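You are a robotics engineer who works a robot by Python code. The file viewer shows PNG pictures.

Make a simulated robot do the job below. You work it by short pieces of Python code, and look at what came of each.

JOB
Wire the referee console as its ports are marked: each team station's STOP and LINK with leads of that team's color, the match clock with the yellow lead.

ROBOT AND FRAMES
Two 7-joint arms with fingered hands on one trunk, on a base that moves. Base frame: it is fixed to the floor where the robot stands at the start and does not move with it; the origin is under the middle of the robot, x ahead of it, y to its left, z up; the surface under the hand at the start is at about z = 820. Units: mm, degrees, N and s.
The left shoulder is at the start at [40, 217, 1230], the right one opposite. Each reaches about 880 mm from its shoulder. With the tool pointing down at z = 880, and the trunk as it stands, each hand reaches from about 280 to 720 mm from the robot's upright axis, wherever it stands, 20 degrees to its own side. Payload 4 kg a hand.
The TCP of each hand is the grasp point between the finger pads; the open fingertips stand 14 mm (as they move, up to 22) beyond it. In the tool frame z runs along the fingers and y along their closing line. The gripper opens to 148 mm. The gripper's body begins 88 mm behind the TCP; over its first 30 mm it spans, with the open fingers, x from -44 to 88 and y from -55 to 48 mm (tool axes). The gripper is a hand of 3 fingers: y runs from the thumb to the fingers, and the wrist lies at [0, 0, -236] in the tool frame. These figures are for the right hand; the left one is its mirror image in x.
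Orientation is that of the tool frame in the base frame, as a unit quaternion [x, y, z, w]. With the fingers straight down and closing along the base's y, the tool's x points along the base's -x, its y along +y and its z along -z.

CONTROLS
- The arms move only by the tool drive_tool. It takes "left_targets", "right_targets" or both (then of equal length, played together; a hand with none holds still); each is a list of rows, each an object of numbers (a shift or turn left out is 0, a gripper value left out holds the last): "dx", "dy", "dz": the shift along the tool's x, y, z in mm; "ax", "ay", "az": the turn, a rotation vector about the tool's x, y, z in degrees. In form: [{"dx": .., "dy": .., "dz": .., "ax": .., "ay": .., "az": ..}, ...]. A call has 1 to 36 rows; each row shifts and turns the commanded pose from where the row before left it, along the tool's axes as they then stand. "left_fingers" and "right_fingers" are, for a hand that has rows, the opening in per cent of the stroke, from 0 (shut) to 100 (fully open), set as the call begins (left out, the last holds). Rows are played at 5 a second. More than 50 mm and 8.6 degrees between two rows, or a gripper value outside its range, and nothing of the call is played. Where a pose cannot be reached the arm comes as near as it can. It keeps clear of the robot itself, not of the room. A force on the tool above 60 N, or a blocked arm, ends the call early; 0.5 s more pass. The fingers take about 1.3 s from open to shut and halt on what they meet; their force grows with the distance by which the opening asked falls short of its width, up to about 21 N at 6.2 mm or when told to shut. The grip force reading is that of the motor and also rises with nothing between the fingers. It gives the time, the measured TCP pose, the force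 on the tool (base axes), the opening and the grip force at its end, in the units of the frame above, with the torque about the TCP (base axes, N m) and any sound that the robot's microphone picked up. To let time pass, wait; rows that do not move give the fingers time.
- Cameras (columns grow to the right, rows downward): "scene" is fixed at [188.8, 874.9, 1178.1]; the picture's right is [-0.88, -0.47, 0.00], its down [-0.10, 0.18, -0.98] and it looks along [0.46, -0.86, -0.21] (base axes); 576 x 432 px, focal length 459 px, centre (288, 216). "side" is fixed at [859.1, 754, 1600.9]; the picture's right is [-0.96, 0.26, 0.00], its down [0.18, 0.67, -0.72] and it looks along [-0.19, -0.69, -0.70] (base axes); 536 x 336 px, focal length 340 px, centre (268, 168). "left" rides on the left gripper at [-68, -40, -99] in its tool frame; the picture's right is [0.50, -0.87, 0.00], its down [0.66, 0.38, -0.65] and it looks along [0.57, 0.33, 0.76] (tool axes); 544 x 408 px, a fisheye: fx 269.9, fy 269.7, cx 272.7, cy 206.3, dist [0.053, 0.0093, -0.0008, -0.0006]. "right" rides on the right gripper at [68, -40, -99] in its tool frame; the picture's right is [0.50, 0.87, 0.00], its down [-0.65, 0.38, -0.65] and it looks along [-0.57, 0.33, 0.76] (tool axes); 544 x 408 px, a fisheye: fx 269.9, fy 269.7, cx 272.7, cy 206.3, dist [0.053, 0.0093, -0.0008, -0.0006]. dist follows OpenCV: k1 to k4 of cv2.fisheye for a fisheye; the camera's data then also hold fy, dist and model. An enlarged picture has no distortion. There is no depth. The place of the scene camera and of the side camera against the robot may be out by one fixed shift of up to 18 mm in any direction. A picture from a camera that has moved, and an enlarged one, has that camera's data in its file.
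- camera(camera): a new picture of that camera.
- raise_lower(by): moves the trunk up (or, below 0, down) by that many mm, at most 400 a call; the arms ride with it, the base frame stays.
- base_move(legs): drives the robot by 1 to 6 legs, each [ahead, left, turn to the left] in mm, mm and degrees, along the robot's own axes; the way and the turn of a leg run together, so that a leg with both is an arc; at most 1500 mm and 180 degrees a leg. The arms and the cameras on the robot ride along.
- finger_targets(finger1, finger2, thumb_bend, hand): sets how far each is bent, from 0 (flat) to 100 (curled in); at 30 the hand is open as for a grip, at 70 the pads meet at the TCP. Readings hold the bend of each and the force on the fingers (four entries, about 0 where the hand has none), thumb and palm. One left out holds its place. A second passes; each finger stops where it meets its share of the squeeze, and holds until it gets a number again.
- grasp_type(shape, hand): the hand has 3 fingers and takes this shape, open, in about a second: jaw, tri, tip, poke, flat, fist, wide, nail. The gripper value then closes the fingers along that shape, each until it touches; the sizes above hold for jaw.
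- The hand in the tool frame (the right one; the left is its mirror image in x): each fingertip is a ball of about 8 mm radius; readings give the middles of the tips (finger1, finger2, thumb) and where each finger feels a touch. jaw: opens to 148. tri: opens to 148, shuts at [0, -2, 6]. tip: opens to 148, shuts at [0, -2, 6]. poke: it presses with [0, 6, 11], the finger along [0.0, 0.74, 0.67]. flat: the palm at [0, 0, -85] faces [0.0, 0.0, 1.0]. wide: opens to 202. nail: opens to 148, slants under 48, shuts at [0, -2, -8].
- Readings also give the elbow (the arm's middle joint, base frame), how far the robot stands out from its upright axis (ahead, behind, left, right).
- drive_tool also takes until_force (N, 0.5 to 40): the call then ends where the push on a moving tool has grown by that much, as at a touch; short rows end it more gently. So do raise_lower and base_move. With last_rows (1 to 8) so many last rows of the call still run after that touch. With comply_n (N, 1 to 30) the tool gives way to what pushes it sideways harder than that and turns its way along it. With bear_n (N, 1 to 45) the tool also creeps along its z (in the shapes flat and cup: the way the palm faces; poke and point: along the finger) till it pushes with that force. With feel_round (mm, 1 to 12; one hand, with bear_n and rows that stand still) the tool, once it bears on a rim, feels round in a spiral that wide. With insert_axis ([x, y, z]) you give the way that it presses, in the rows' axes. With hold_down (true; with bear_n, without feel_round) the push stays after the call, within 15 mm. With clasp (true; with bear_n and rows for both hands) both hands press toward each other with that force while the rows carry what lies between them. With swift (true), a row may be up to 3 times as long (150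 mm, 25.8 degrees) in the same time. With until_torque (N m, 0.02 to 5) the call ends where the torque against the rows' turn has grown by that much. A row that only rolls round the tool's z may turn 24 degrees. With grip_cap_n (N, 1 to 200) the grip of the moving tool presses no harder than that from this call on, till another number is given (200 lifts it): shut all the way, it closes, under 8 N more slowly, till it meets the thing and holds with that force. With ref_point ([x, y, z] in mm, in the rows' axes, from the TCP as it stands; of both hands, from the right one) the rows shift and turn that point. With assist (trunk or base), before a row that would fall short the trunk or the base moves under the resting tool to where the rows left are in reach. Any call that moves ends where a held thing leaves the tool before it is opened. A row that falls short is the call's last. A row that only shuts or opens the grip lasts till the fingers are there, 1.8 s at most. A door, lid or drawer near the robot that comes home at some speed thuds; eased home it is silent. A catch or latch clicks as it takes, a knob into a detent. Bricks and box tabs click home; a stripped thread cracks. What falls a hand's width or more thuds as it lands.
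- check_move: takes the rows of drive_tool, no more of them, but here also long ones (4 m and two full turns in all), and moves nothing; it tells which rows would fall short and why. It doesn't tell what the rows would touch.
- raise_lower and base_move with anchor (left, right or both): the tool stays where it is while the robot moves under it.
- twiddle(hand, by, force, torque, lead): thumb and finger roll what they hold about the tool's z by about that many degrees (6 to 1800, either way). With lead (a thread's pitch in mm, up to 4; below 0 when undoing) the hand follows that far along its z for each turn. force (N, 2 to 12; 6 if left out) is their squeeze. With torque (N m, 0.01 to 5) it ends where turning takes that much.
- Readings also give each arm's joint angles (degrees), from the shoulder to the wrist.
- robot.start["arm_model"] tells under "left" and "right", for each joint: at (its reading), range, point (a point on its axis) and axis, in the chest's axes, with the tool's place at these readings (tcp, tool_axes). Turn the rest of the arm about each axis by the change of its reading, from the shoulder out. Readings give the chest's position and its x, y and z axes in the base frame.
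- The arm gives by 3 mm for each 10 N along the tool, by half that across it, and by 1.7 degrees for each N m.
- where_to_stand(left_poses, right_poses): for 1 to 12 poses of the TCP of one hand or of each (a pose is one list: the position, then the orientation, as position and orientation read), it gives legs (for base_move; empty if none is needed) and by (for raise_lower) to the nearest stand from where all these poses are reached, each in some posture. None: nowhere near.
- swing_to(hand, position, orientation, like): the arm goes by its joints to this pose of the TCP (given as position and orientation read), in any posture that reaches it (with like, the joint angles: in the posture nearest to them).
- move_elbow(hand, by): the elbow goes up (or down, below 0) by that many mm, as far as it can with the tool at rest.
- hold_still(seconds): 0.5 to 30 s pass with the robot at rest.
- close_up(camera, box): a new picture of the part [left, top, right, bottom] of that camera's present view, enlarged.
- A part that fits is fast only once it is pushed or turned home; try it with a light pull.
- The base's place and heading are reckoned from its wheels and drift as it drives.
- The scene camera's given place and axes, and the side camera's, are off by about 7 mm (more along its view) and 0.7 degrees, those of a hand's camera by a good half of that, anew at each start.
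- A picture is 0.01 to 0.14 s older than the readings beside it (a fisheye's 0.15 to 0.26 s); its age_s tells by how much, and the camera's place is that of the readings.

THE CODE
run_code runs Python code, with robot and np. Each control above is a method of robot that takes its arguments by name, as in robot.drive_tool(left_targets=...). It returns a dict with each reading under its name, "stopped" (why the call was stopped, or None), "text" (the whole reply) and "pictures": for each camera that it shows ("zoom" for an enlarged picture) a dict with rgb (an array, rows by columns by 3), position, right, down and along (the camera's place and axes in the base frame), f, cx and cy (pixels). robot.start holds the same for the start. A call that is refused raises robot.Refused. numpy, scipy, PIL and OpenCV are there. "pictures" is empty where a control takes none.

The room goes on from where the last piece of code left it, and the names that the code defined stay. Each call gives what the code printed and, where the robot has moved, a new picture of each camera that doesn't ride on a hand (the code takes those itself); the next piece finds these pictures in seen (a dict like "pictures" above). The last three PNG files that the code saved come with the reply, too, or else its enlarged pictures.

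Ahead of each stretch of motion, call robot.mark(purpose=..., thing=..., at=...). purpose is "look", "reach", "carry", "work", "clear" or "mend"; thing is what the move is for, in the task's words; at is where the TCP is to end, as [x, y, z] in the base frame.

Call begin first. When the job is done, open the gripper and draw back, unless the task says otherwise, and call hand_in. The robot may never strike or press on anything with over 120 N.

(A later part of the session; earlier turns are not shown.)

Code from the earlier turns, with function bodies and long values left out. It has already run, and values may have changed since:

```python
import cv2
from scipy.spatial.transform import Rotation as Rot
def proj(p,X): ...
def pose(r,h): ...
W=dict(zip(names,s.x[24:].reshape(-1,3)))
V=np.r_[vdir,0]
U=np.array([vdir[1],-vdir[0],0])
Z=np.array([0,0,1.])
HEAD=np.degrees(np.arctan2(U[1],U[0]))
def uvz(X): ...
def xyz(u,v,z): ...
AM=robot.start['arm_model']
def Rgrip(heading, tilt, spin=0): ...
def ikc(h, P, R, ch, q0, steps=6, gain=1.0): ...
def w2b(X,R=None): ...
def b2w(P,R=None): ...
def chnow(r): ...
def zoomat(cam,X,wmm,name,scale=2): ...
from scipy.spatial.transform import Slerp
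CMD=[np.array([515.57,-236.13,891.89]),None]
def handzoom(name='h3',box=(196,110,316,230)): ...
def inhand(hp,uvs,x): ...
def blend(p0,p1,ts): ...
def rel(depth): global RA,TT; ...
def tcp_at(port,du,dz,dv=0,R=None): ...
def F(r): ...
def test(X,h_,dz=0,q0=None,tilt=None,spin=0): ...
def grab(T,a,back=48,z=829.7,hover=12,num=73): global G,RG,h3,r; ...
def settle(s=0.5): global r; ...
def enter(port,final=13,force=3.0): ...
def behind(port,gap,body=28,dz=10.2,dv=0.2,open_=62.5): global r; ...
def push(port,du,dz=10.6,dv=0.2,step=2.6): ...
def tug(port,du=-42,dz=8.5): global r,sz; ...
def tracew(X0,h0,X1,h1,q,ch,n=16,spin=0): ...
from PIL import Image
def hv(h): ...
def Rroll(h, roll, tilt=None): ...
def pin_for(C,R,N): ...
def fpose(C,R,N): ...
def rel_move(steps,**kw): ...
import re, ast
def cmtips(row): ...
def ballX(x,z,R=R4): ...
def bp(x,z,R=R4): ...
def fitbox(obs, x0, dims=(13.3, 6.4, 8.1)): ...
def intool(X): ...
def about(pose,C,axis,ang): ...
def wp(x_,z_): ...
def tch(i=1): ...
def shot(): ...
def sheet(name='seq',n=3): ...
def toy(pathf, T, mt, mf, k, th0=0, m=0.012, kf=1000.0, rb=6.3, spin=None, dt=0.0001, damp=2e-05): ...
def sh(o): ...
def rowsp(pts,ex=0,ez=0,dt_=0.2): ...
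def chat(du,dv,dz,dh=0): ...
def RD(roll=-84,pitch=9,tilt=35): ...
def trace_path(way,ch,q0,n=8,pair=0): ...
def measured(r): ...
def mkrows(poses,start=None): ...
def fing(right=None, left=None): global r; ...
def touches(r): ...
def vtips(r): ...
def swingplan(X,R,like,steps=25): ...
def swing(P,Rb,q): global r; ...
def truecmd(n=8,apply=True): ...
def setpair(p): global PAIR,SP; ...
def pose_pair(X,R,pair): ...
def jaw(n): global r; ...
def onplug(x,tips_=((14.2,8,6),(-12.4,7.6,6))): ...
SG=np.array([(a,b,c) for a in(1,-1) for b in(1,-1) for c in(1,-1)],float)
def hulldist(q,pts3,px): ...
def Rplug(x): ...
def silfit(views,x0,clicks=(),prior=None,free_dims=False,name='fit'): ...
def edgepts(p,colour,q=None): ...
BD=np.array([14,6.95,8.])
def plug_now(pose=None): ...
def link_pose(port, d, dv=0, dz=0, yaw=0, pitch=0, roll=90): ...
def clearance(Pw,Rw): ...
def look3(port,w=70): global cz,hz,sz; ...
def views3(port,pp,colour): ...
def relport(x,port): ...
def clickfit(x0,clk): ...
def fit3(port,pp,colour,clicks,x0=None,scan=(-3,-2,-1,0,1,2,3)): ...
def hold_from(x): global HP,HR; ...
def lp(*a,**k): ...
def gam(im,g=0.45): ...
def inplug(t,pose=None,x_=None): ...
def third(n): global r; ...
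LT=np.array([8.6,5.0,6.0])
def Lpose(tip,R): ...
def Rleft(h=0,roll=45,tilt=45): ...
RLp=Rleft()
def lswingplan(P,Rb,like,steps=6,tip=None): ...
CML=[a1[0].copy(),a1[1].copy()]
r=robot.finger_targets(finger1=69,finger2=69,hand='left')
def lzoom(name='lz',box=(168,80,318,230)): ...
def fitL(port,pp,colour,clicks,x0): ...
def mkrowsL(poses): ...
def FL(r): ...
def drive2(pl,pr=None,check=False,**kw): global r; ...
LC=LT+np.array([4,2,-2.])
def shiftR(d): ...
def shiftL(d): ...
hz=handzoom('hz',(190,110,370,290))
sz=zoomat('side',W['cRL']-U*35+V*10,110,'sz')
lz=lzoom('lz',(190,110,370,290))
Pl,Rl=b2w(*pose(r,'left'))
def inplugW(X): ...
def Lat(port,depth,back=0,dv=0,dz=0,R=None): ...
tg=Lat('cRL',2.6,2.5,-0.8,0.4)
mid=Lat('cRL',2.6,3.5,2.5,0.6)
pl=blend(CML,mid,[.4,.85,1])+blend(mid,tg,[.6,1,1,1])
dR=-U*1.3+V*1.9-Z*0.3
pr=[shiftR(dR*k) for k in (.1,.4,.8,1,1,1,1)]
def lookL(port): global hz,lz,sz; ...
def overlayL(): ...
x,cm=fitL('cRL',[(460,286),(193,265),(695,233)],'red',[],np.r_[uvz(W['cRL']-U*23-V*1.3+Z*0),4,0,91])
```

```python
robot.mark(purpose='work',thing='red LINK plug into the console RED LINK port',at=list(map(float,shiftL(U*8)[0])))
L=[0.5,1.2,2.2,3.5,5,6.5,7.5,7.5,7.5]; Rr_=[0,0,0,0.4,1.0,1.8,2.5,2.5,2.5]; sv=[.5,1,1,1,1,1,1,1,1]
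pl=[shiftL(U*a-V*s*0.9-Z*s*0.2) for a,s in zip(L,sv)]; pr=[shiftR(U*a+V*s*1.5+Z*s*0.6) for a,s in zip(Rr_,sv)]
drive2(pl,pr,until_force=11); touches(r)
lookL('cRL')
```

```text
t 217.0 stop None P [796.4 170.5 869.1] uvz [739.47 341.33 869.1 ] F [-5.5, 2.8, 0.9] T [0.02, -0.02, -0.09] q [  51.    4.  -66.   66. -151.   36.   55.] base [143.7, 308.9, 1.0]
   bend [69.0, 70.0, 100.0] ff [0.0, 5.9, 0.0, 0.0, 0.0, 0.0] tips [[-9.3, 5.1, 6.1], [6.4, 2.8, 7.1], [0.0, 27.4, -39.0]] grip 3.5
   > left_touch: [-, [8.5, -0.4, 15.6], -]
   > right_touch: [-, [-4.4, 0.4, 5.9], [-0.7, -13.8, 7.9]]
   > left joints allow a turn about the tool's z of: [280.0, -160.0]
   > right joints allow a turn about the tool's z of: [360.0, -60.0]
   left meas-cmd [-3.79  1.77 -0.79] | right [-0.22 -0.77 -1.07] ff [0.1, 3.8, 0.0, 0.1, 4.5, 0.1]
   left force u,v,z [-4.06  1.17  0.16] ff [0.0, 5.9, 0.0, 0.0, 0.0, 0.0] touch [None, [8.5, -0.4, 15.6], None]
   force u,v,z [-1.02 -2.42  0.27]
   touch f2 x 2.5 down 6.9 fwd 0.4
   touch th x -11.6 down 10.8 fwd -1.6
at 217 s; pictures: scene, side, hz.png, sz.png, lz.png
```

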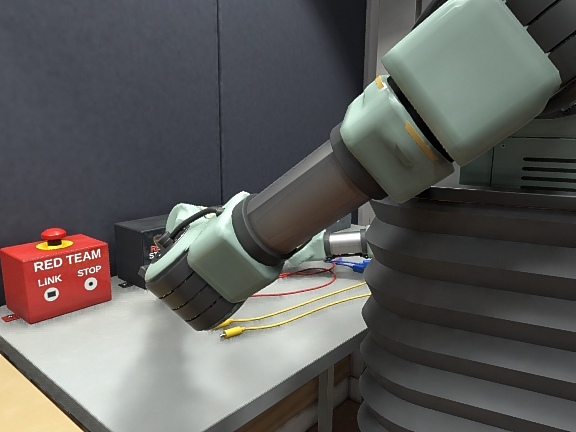

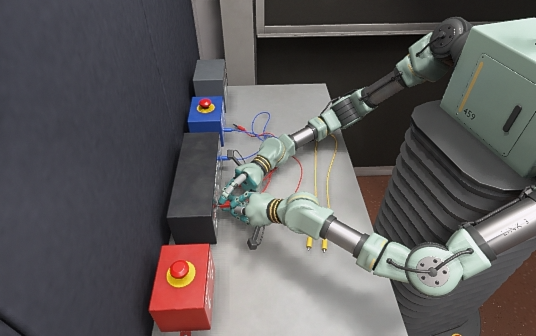

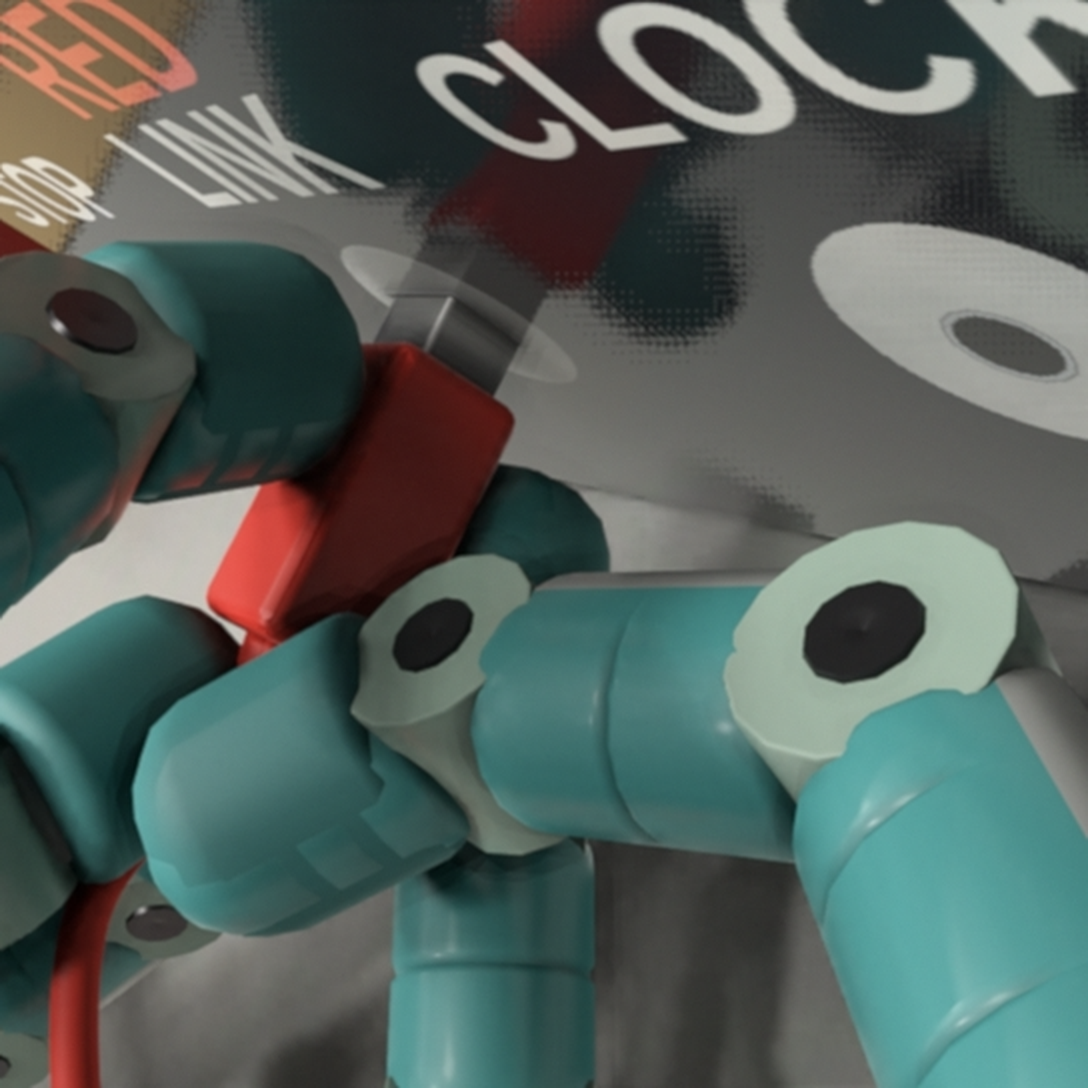

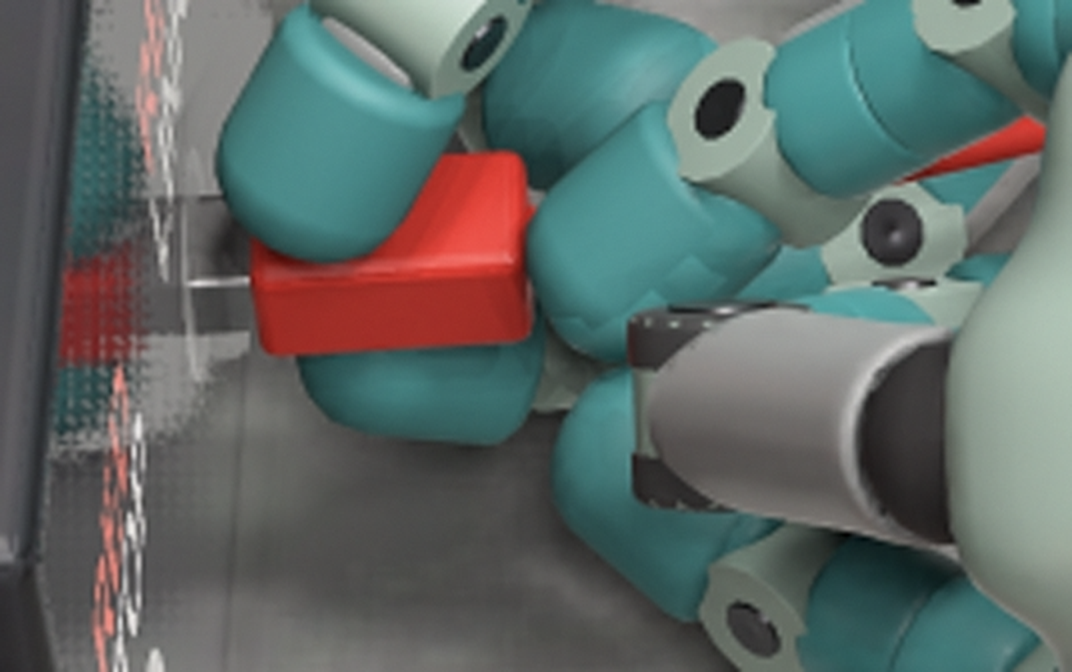

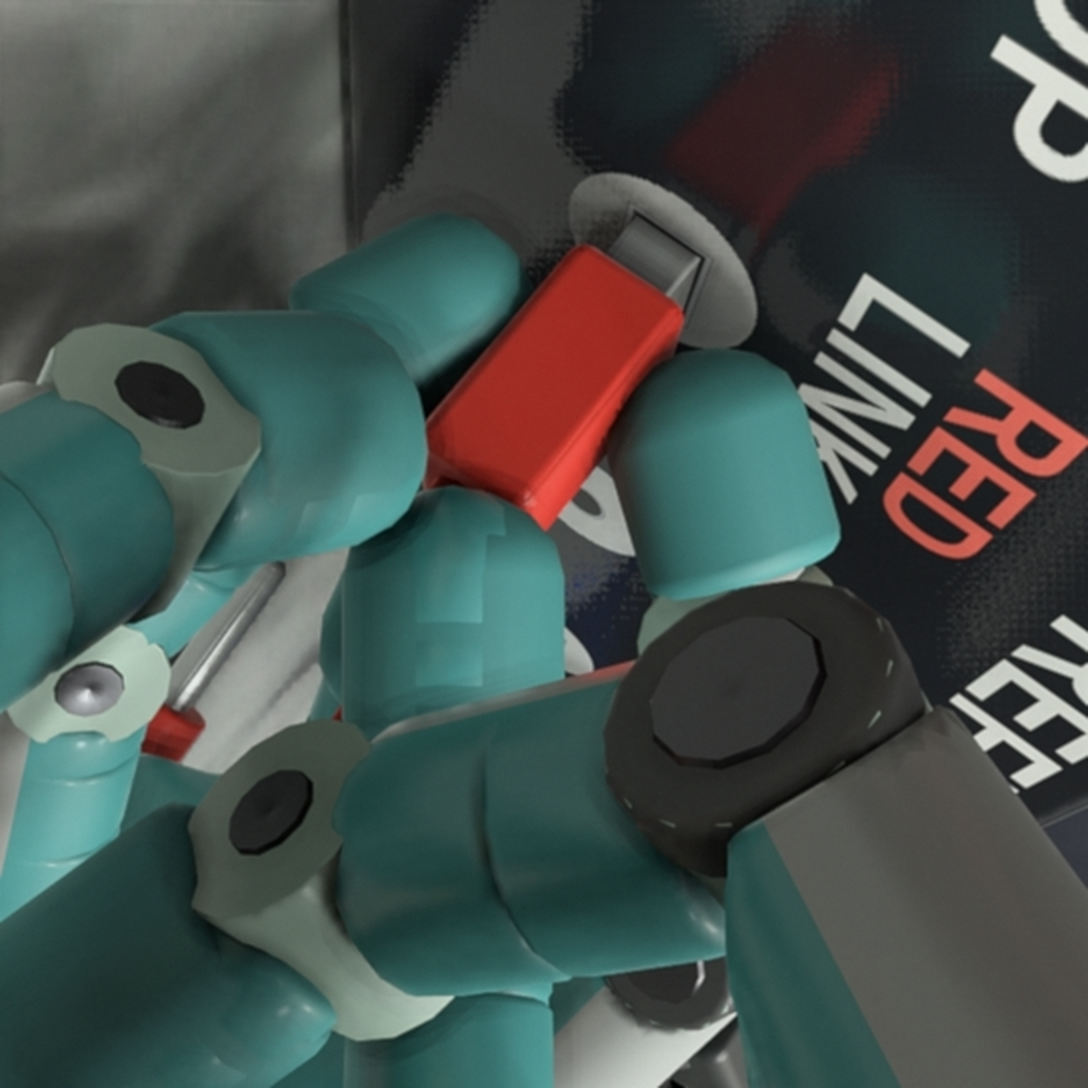

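```python
L=[0.2,0.5,1,1.5,3,4.8,6.5,8,9.3,9.3,9.3]; Rr_=[-2.5,-6,-8.5,-7.5,-5.5,-3.7,-2,-0.8,0,0,0]; sv=[.4,.8,1,1,1,1,1,1,1,1,1]
pl=[shiftL(U*a-V*(s*1.3+a*0.06)+Z*s*0.8) for a,s in zip(L,sv)]; pr=[shiftR(U*a+Z*s*0.3) for a,s in zip(Rr_,sv)]
drive2(pl,pr,until_force=14); touches(r)
lookL('cRL')
```

```text
t 219.6 stop stopped in row 11 (left hand): the force on the tool changed by as much as was asked; the commanded pose now lies on the row's line, as far along as the tool got P [798.7 163.1 871.3] uvz [743.34 334.62 871.3 ] F [-9.7, 3.3, 1.4] T [-0.01, -0.03, -0.08] q [  52.    3.  -66.   64. -148.   35.   53.] base [143.9, 308.8, 1.0]
   bend [69.0, 71.0, 100.0] ff [0.1, 11.7, 0.0, 0.0, 0.1, 0.0] tips [[-9.3, 5.1, 6.1], [6.3, 0.7, 5.5], [-0.5, 26.2, -41.2]] grip 6.3
   > left_touch: [-, [6.6, -2.8, 13.2], -]
   > right_touch: [-, [-4.7, 1.2, 5.4], [-0.4, -13.0, 7.6]]
   > left joints allow a turn about the tool's z of: [290.0, -160.0]
   > right joints allow a turn about the tool's z of: [360.0, -60.0]
   > stopped in row 11 (left hand): the force on the tool changed by as much as was asked; the commanded pose now lies on the row's line, as far along as the tool got
   left meas-cmd [-9.23 -3.12  0.61] | right [0. 0. 0.] ff [0.1, 3.9, 0.0, 0.0, 2.8, 0.1]
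   left force u,v,z [-15.04   1.97   1.84] ff [0.1, 11.7, 0.0, 0.0, 0.1, 0.0] touch [None, [6.6, -2.8, 13.2], None]
   force u,v,z [-3.52 -1.15 -1.51]
   touch f2 x 3.4 down 6.4 fwd 0.3
   touch th x -11.1 down 10.2 fwd -1.2
at 220 s; pictures: scene, side, hz.png, sz.png, lz.png
```

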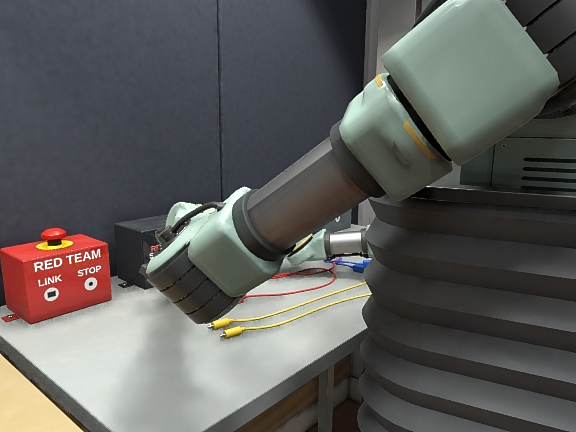

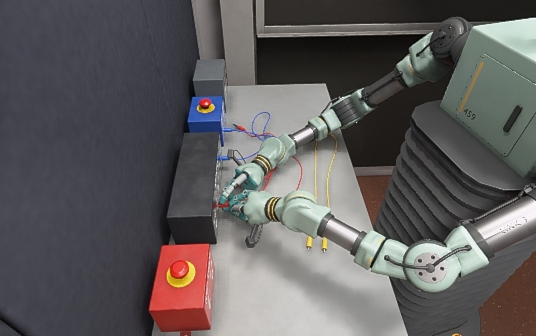

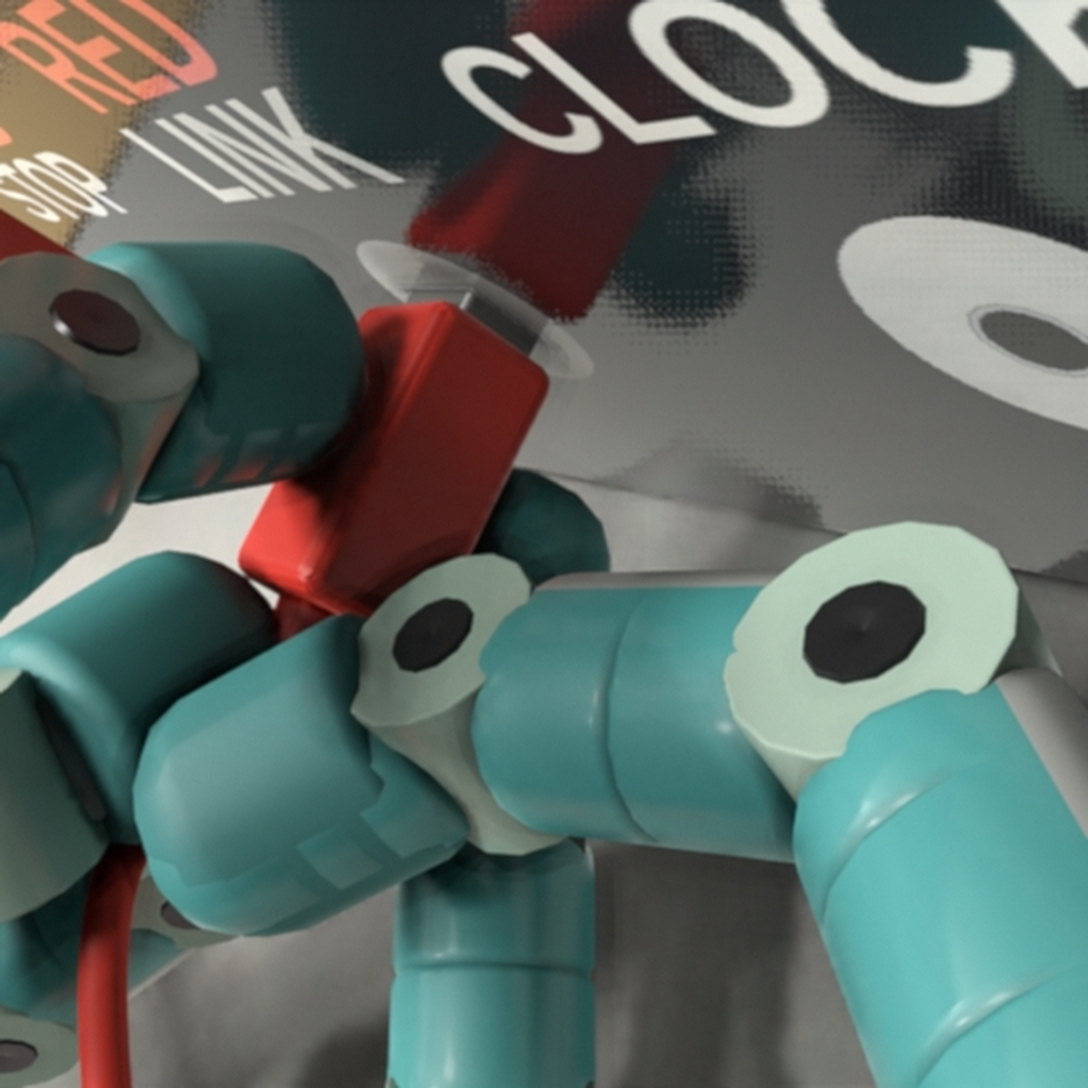

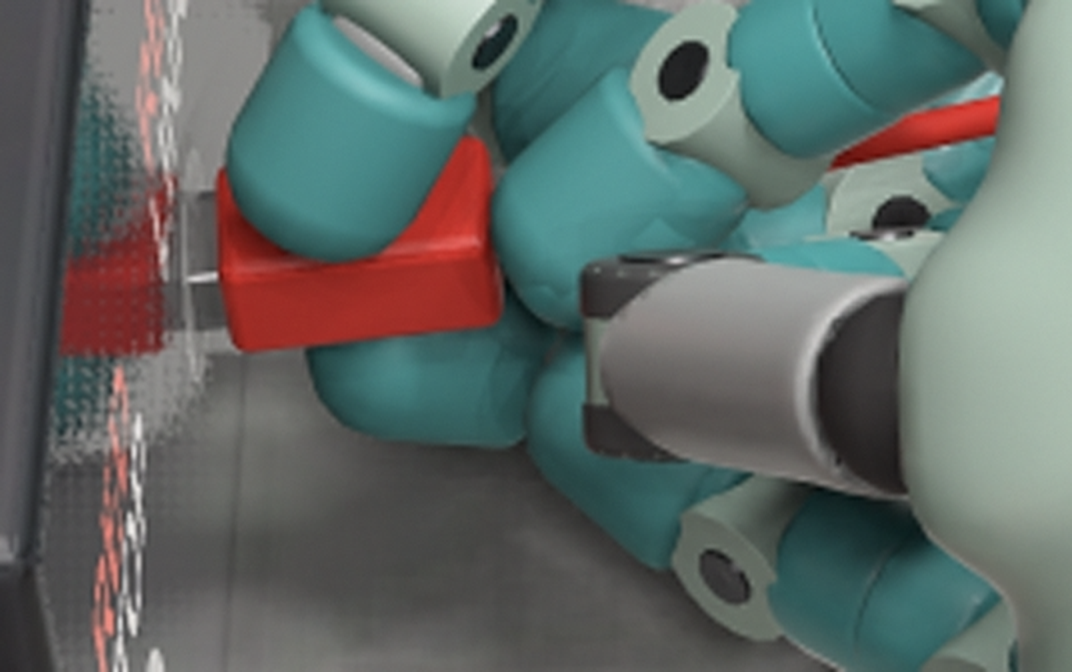

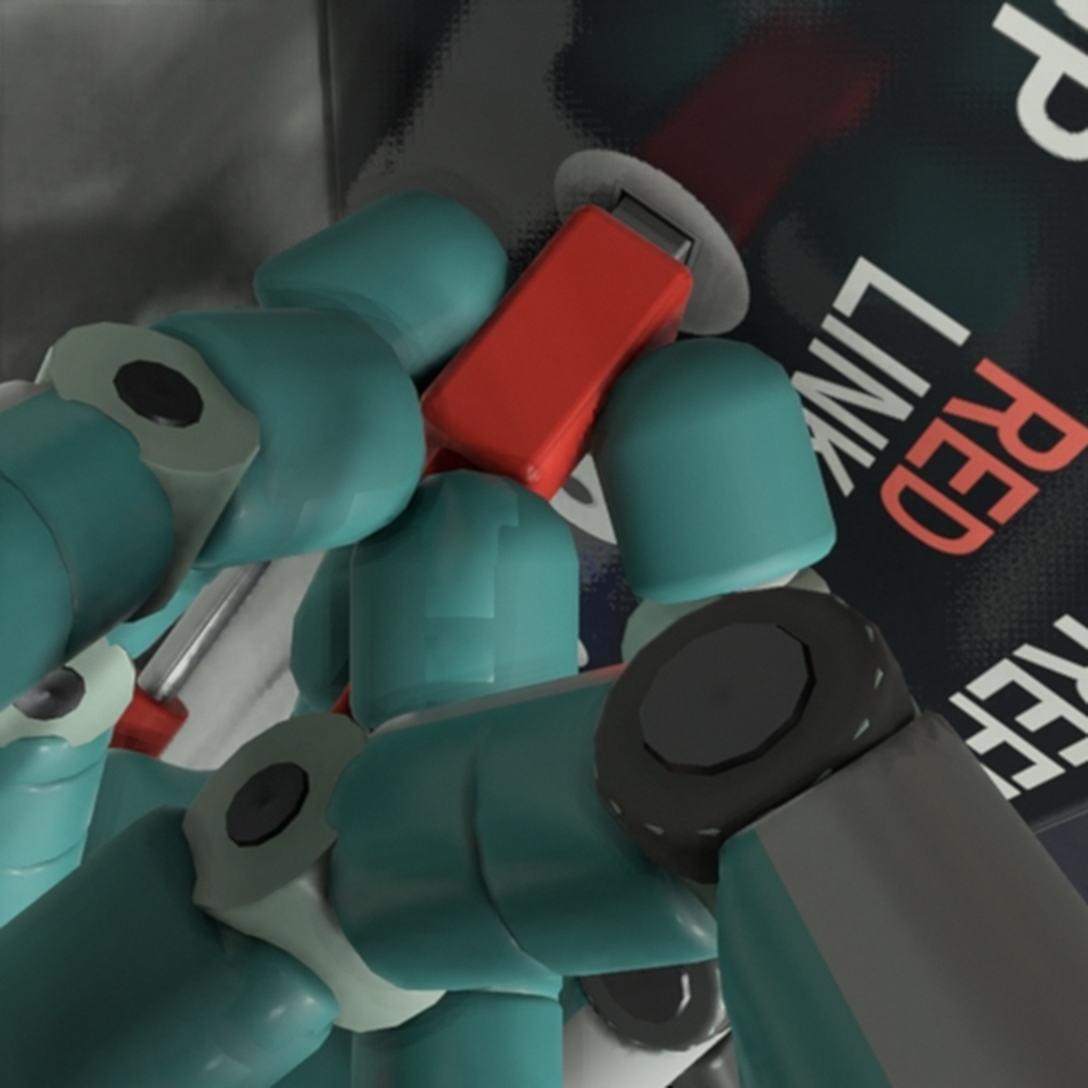

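```python
x,cm=fitL('cRL',[(474,308),(193,265),(650,241)],'red',[],np.r_[uvz(W['cRL']-U*17.2-V*1.8+Z*0),5,0,91])
print([inplug(t).round(1).tolist() for t in vtips(r)])
Pl,Rl=b2w(*pose(r,'left')); print('left tip in plug',inplugW(Pl+Rl@np.array(r['left_fingertips'][1])).round(1),'touch',inplugW(Pl+Rl@np.array(r['left_touch'][1])).round(1))
def truecmdL(n=8,apply=True):
    rg=np.random.default_rng(1); D=[];Y=[]
    for i in range(n):
        d=rg.uniform(-1,1,3)*[10,10,10]+[0,0,-30]
        c=robot.check_move(left_targets=[dict(dx=float(d[0]),dy=float(d[1]),dz=float(d[2]))]); l=[t for t in c['text'].split('\n') if 'left fingertips' in t]
        if l: D.append(d); Y.append(np.array(ast.literal_eval(l[0][l[0].index('[['):])))
    D=np.array(D);Y=np.array(Y); tp=np.array(r['left_fingertips']); R=CML[1]
    Ps=Y-(D[:,None,:]+tp[None])@R.T; P=Ps.mean((0,1)); print('   true left cmd - CML',np.round(uvz(P-CML[0]),2),'sd',Ps.std(0).mean().round(2))
    if apply: CML[0]=P
    return P
CML[1]=pl[-1][1]; CMD[1]=pr[-1][1]
truecmdL(); truecmd(); print('left cmd vs planned',uvz(CML[0]-pl[-1][0]),'right',uvz(CMD[0]-pr[-1][0]))
a=zoomat('side',W['bS']-U*14,90,'a1',1); b=zoomat('side',W['cBS']-U*14,90,'a2',1)
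```

```text
right port residual [-1.44 -0.4  -1.63]
   side port residual [-0.3   0.52 -0.48]
   left port residual [-2.13 -1.21 -0.26]
centre [767.2 308.9 863.9] head 5.1 pitch 0.5 roll 92.7 sd [0.  0.  0.  0.3 0.2 0.4] n [76, 115, 83] rms 0.61 
   tip - port uvz [9.38 0.82 0.33]
[[-32.4, -12.0, 6.2], [0.5, -1.2, -11.1], [2.9, 1.7, 14.2]]
left tip in plug [-20.2   8.9   8.6] touch [-12.6   5.8   6.7]
   true left cmd - CML [ 3.1   3.08 -0.77] sd 0.28
   true cmd - CMD [ 0.87 -0.11 -0.45] sd 0.28
left cmd vs planned [-6.12 -0.03 -0.16] right [-2.1  -0.59 -0.48]
at 220 s; pictures: scene, side, fit.png, a1.png, a2.png
```

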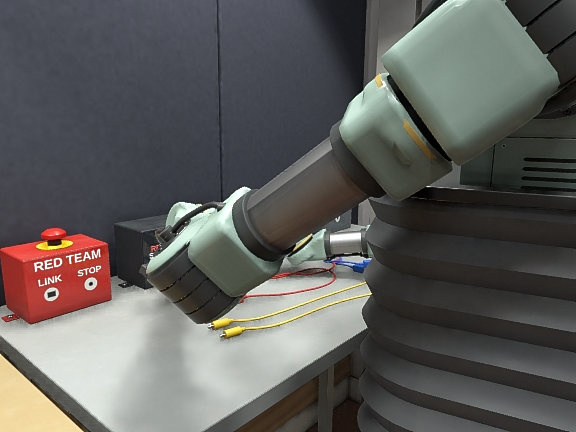

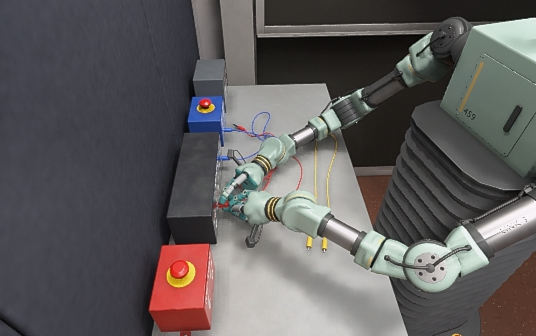

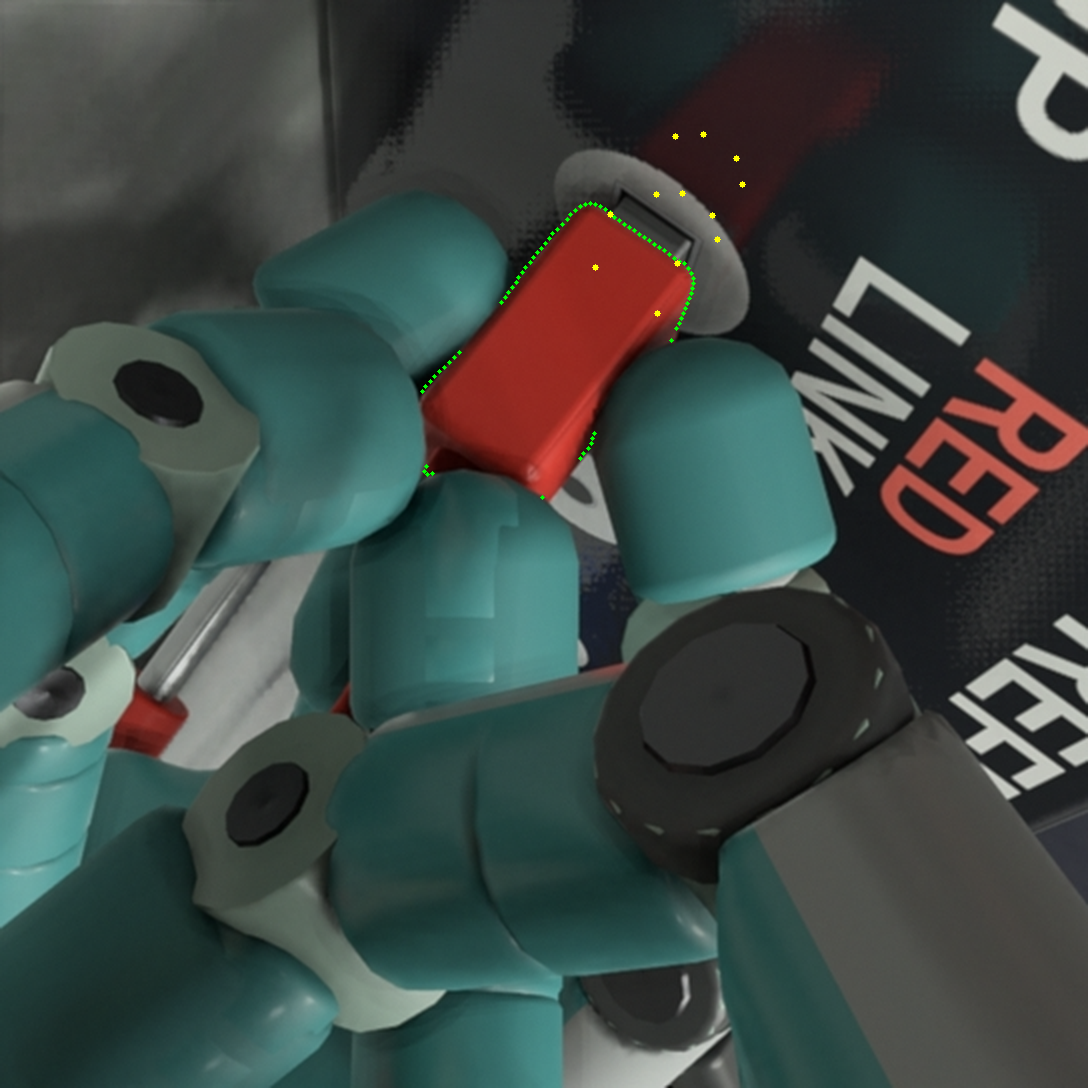

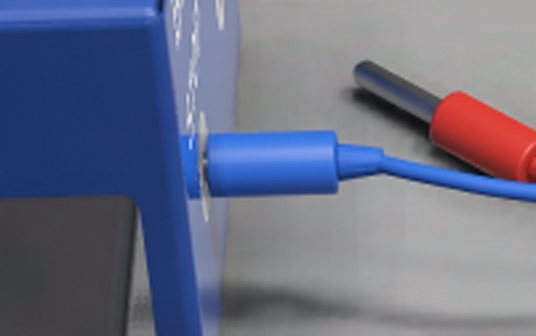

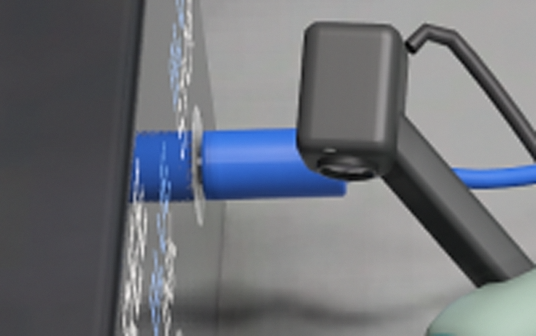

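```python
L=[0,0.5,2,3.8,5.5,7,8.2,8.2,8.2]; LV=[1.2,2.6,3.0,3.3,3.6,3.8,4,4,4]; Rr_=[0,0.2,0.7,1.3,1.8,2.2,2.4,2.4,2.4]
pl=[shiftL(U*a+V*b) for a,b in zip(L,LV)]; pr=[shiftR(U*a+V*min(b,2.6)*0.35-Z*min(b,2.6)*0.2) for a,b in zip(Rr_,LV)]
drive2(pl,pr,until_force=22); touches(r)
lookL('cRL')
```

```text
t 222.1 stop None P [804.5 165.7 871.6] uvz [748.43 338.43 871.6 ] F [-16.9, 6.2, 3.2] T [-0.01, 0.06, -0.29] q [  53.    3.  -67.   62. -144.   34.   51.] base [143.7, 308.8, 1.0]
   bend [69.0, 70.0, 100.0] ff [0.0, 19.8, 0.0, 0.1, 0.0, 0.0] tips [[-9.3, 5.1, 6.1], [5.8, 6.4, 4.5], [0.3, 28.1, -39.3]] grip 10.3
   > left_touch: [-, [6.9, 4.2, 13.4], -]
   > right_touch: [-, [-4.4, 0.4, 6.3], [-0.4, -13.4, 7.9]]
   > left joints allow a turn about the tool's z of: [290.0, -160.0]
   > right joints allow a turn about the tool's z of: [360.0, -60.0]
   > heard: snap
   left meas-cmd [-6.2  -3.3   1.07] | right [ 0.1  -0.82  1.03] ff [0.0, 4.0, 0.0, 0.0, 2.4, 0.1]
   left force u,v,z [-13.16   1.61   1.41] ff [0.0, 19.8, 0.0, 0.1, 0.0, 0.0] touch [None, [6.9, 4.2, 13.4], None]
   force u,v,z [ 0.76 -0.08 -0.78]
   touch f2 x 2.5 down 7.2 fwd 0.7
   touch th x -11.4 down 10.5 fwd -1.2
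at 222 s; pictures: scene, side, hz.png, sz.png, lz.png
```

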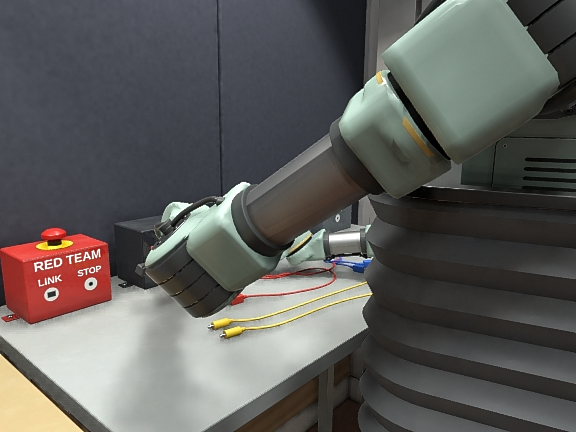

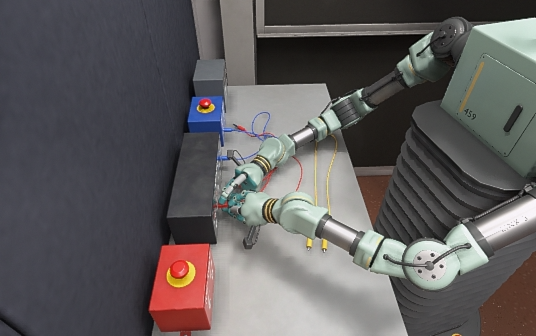

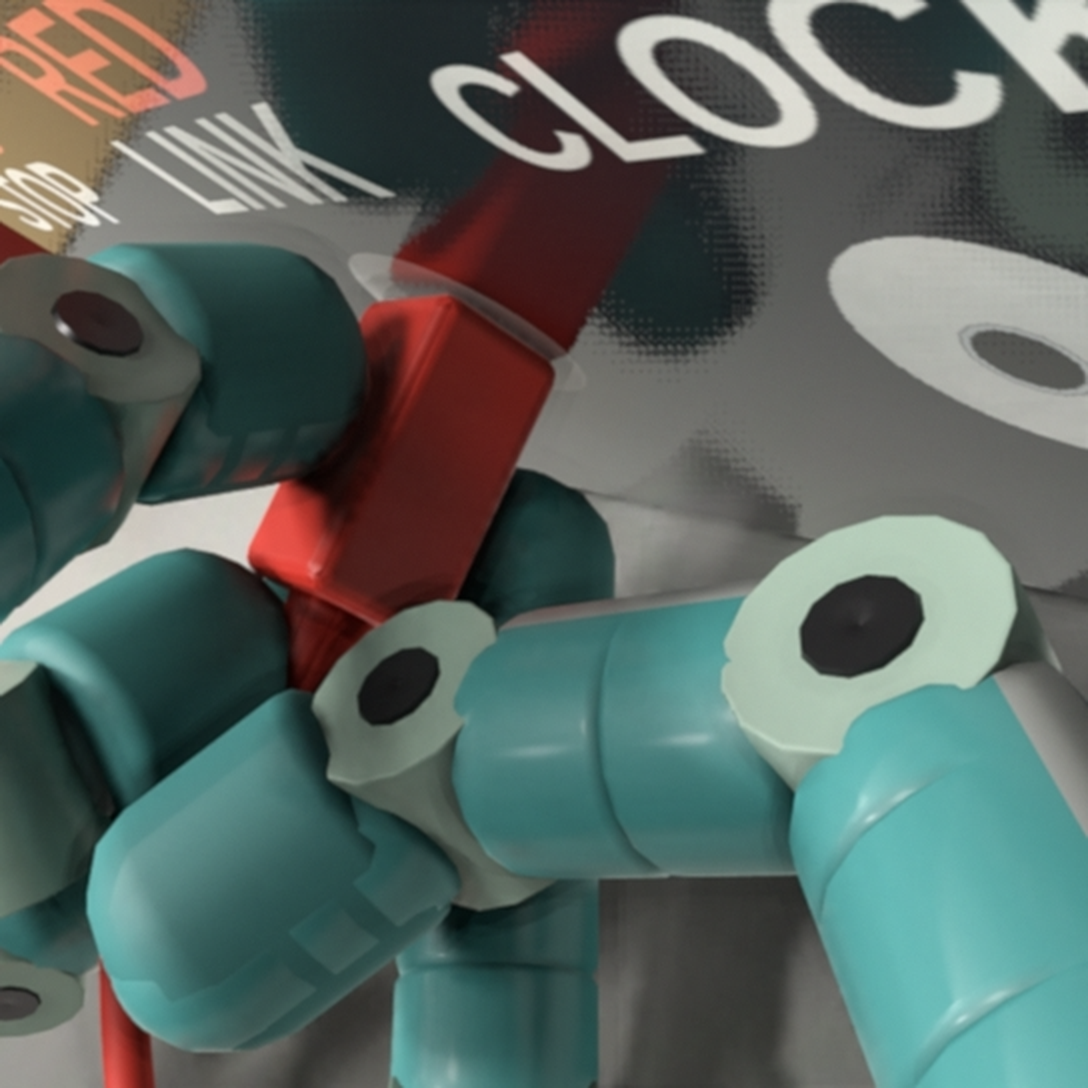

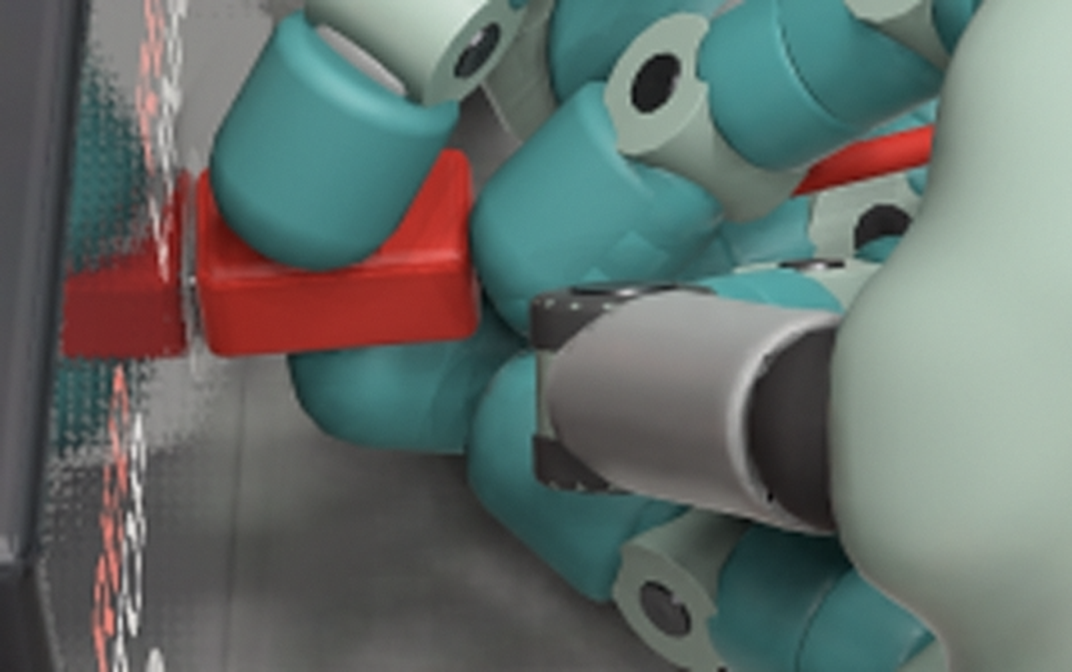

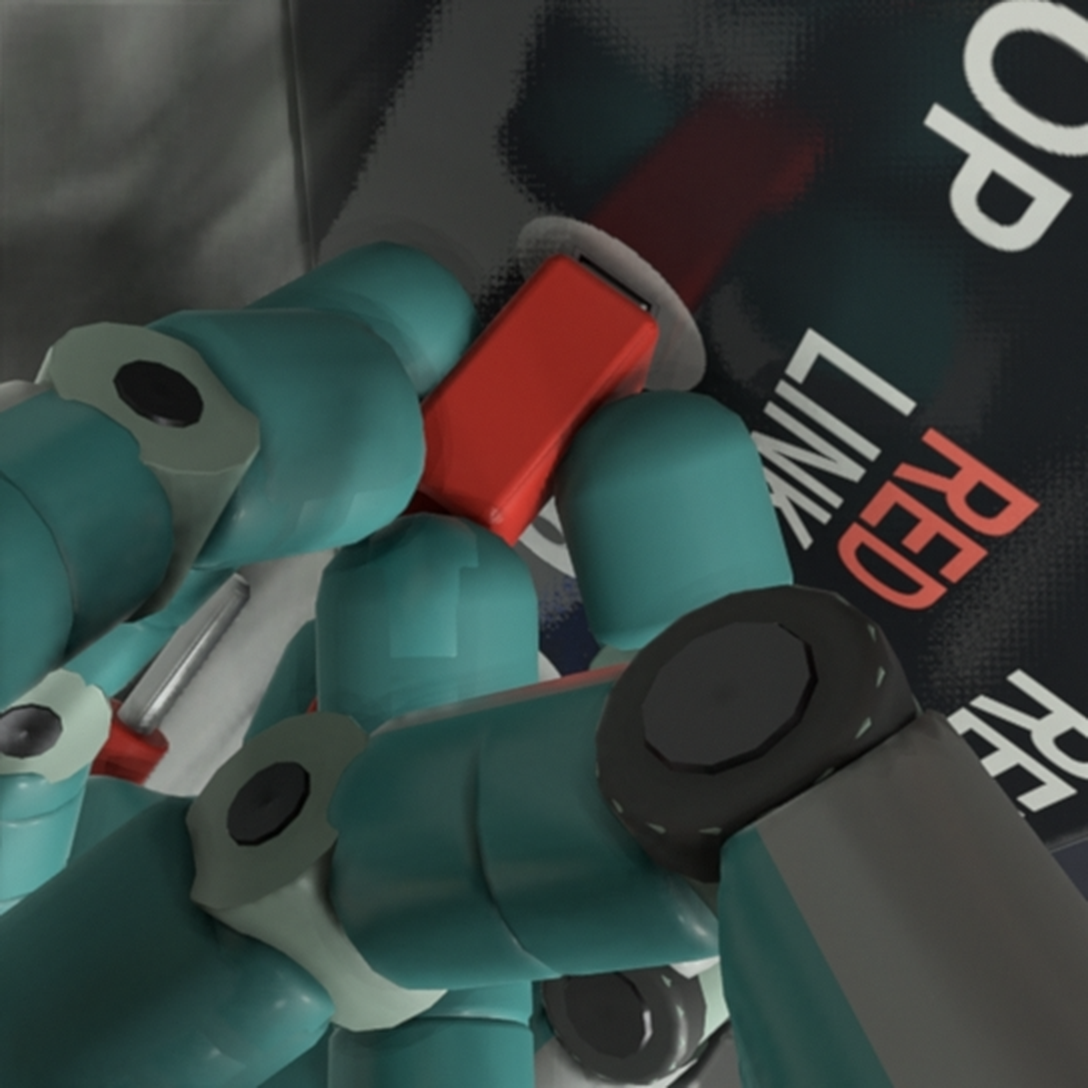

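```python
def chs(du=0,dv=0,dz=0,dh=0):
    c,Rc=chnow(r); b=np.r_[r['robot x, y, heading'][:2],0]; Rz=Rot.from_euler('z',dh,degrees=True).as_matrix()
    return Rz@(c-b)+b+U*du+V*dv+Z*dz,Rz@Rc
def margin(h,q): rg=np.array(AM[h]['range']); return int(min((q-rg[:,0]).min(),(rg[:,1]-q).min()))
Rnow=b2w(*CMD)[1]; qr=np.array(r['right_joint angles']); ql=np.array(r['left_joint angles'])
print('base uv',uvz(b2w(np.r_[r['robot x, y, heading'][:2],0])),'shoulders',[uvz(b2w(chs()[0]+chs()[1]@np.array([40,s*217,0]))).round() for s in (1,-1)])
for dv,dz,dh in ((0,0,0),(0,-100,0),(100,0,0),(100,-60,0),(160,0,0),(200,0,0),(200,0,-10)):
    ch=chs(0,dv,dz,dh); print('dv',dv,'dz',dz,'dh',dh)
    w_,e,out,el=trace_path([(xyz(599,325,830.5),Rroll(82-8,-4)),(xyz(650,480,890),Slerp([0,1],Rot.from_matrix([Rroll(74,-4),Rnow]))(0.6).as_matrix()),(W['rL']-U*35,Rnow),(W['rL']-U*15,Rnow)],ch,[50,40,-60,90,-80,60,-100],5,3)
    print('   right',w_,e,[o.tolist() for o in out[::3]],el)
    P,Rb=Lat('rL',12); q,e,el=ikc('left',P,Rb,ch,ql,6); print('   left',margin('left',q),round(e,1),q.round(),uvz(b2w(el)).round())
    for nm,X,R in (('rS',W['rS']-U*35,Rgrip(HEAD,35)),('drag',xyz(690,700,835),Rgrip(HEAD+60,35)),('RS2',xyz(655,175,830),Rgrip(HEAD+15,35))):
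        q,e,el=ikc('right',*pose_pair(X,R,3),ch,np.array([60,35,-80,85,-100,60,-60.]),10); print('   ',nm,margin('right',q),round(e,1),q.round(),uvz(b2w(el)).round())
```

```text
base uv [ 72.02 324.15   0.  ] shoulders [array([  62.,  547., 1230.]), array([ 163.,  125., 1229.])]
dv 0 dz 0 dh 0
   right 21 0.3 [[69, 45, -98, 105, -131, 44, -124], [56, -2, -90, 29, -102, -25, -7]] [ 442.  238. 1028.]
   left 49 0.3 [ 59.  27. -70.  52. -74.  33. -13.] [ 313.  749. 1063.]
    rS 11 0.1 [  79.  -11. -111.   38. -137.   69.  -60.] [ 471.  300. 1155.]
    drag 2 90.8 [  69.  -21. -105.    4.  -84.   44. -152.] [ 440.  327. 1112.]
    RS2 2 7.1 [  80.   53. -114.  110. -162.   59.  -54.] [ 450.  -89. 1175.]
dv 0 dz -100 dh 0
   right 17 0.3 [[81, 48, -96, 113, -124, 54, -126], [43, -3, -33, 59, -140, 17, -40]] [408. 219. 880.]
   left 56 0.0 [ 67.  33. -73.  67. -88.  36.  10.] [ 309.  786. 1015.]
    rS 15 0.2 [  91.   -7. -110.   50. -133.   78.  -61.] [ 490.  280. 1128.]
    drag 2 97.5 [  84.  -20. -113.   23.  -83.   48. -137.] [ 438.  353. 1069.]
    RS2 9 0.0 [  94.   57. -116.  120. -155.   68.  -59.] [ 443. -105. 1135.]
dv 100 dz 0 dh 0
   right 31 0.3 [[64, 59, -93, 106, -118, 41, -143], [37, 8, -39, 54, -57, 13, -115]] [397. 246. 953.]
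   left 45 0.0 [ 60.  22. -78.  63. -97.  22.  23.] [ 329.  825. 1061.]
    rS 23 0.3 [  86.    7. -119.   67. -140.   67.  -45.] [ 516.  294. 1194.]
    drag 18 0.1 [  73.   -4.  -97.   44. -113.   45. -126.] [ 480.  361. 1120.]
    RS2 5 0.0 [  56.   68.  -85.  109. -158.   55.  -74.] [ 368.  -61. 1141.]
dv 100 dz -60 dh 0
   right 34 0.3 [[72, 62, -93, 112, -116, 48, -143], [38, 13, -41, 68, -120, 11, -45]] [408. 220. 902.]
   left 48 0.2 [  64.   25.  -76.   71. -111.   29.   36.] [ 329.  844. 1025.]
    rS 26 0.2 [  93.    9. -117.   73. -138.   72.  -48.] [ 520.  282. 1174.]
    drag 21 0.3 [  80.   -1.  -98.   53. -114.   50. -121.] [ 497.  345. 1101.]
    RS2 11 0.1 [  67.   71.  -89.  115. -152.   61.  -78.] [ 366.  -72. 1114.]
dv 160 dz 0 dh 0
   right 15 0.3 [[61, 66, -89, 105, -107, 40, -158], [34, 16, -39, 61, -58, 14, -111]] [390. 253. 949.]
   left 40 0.2 [  58.   17.  -77.   65. -119.   23.   43.] [ 340.  855. 1049.]
    rS 20 0.0 [  88.   15. -121.   78. -144.   66.  -41.] [ 524.  298. 1206.]
    drag 30 0.3 [  74.    7. -100.   61. -118.   44. -117.] [ 504.  350. 1127.]
    RS2 14 0.1 [  53.   74.  -83.  105. -150.   45.  -80.] [ 340.  -25. 1156.]
dv 200 dz 0 dh 0
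   right 3 0.2 [[66, 70, -97, 102, -95, 36, -169], [32, 20, -37, 64, -59, 18, -110]] [383. 264. 947.]
   left 33 0.1 [  57.   13.  -75.   65. -131.   26.   51.] [ 346.  870. 1040.]
    rS 18 0.1 [  89.   21. -122.   83. -146.   65.  -40.] [ 524.  301. 1211.]
    drag 36 0.0 [  75.   14. -101.   68. -120.   43. -114.] [ 511.  349. 1132.]
    RS2 22 0.0 [  51.   78.  -82.  102. -142.   39.  -86.] [ 324.    4. 1167.]
dv 200 dz 0 dh -10
   right 2 3.7 [[77, 55, -109, 96, -90, 35, -170], [40, 9, -43, 50, -52, 24, -123]] [375. 289. 966.]
   left 18 0.2 [  47.   24.  -59.   77. -145.   35.   53.] [ 350.  885. 1006.]
    rS 22 0.1 [  86.    8. -118.   71. -141.   63.  -50.] [ 487.  308. 1193.]
    drag 21 0.2 [  73.   -1.  -99.   53. -111.   45. -131.] [ 468.  370. 1121.]
    RS2 26 0.0 [  59.   64.  -83.   95. -138.   45.  -98.] [ 304.    9. 1136.]
at 222 s; pictures: none, as the robot has not moved
```

```python
robot.mark(purpose='work',thing='light pull on the red LINK plug in the console',at=list(map(float,shiftR(-U*5)[0])))
pl=[shiftL(d) for d in (-U*5-V*2,-U*14-V*3,-U*24+V*2+Z*5,-U*34+V*16+Z*16,-U*42+V*38+Z*28,-U*48+V*65+Z*38,-U*51+V*92+Z*43,-U*52+V*112+Z*45,-U*52+V*120+Z*45)]
pr=[shiftR(-U*a+Z*b) for a,b in ((0,0),(0,0),(0.5,0),(2,0.3),(3.5,0.6),(5,1),(5,1),(5,1),(5,1))]
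drive2(pl,pr); touches(r)
sz=zoomat('side',W['cRL']-U*35+V*0,130,'sz',1)
```

```text
t 224.5 stop None P [791.2 295.2 916.8] uvz [706.99 461.84 916.8 ] F [0.0, 1.0, 0.2] T [0.03, 0.03, 0.02] q [  52.   23.  -64.   86. -141.   41.   50.] base [143.7, 308.8, 1.0]
   bend [69.0, 68.0, 100.0] ff [0.0, 0.1, 0.0, 0.0, 0.1, 0.1] tips [[-9.3, 5.1, 6.1], [9.2, 4.6, 6.0], [0.3, 27.1, -41.1]] grip 0.1
   > right_touch: [-, [-5.1, 1.2, 5.5], [-1.2, -13.2, 7.9]]
   > left joints allow a turn about the tool's z of: [290.0, -170.0]
   > right joints allow a turn about the tool's z of: [360.0, -60.0]
   left meas-cmd [4.79 0.29 1.27] | right [ 2.63 -0.85 -1.16] ff [0.0, 3.6, 0.1, 0.0, 2.6, 0.1]
   left force u,v,z [-0.22  0.98  0.2 ] ff [0.0, 0.1, 0.0, 0.0, 0.1, 0.1] touch None
   force u,v,z [ 3.06  0.07 -1.4 ]
   touch f2 x 3.6 down 6.7 fwd 0.0
   touch th x -10.8 down 10.9 fwd -1.7
at 224 s; pictures: scene, side, sz.png
```

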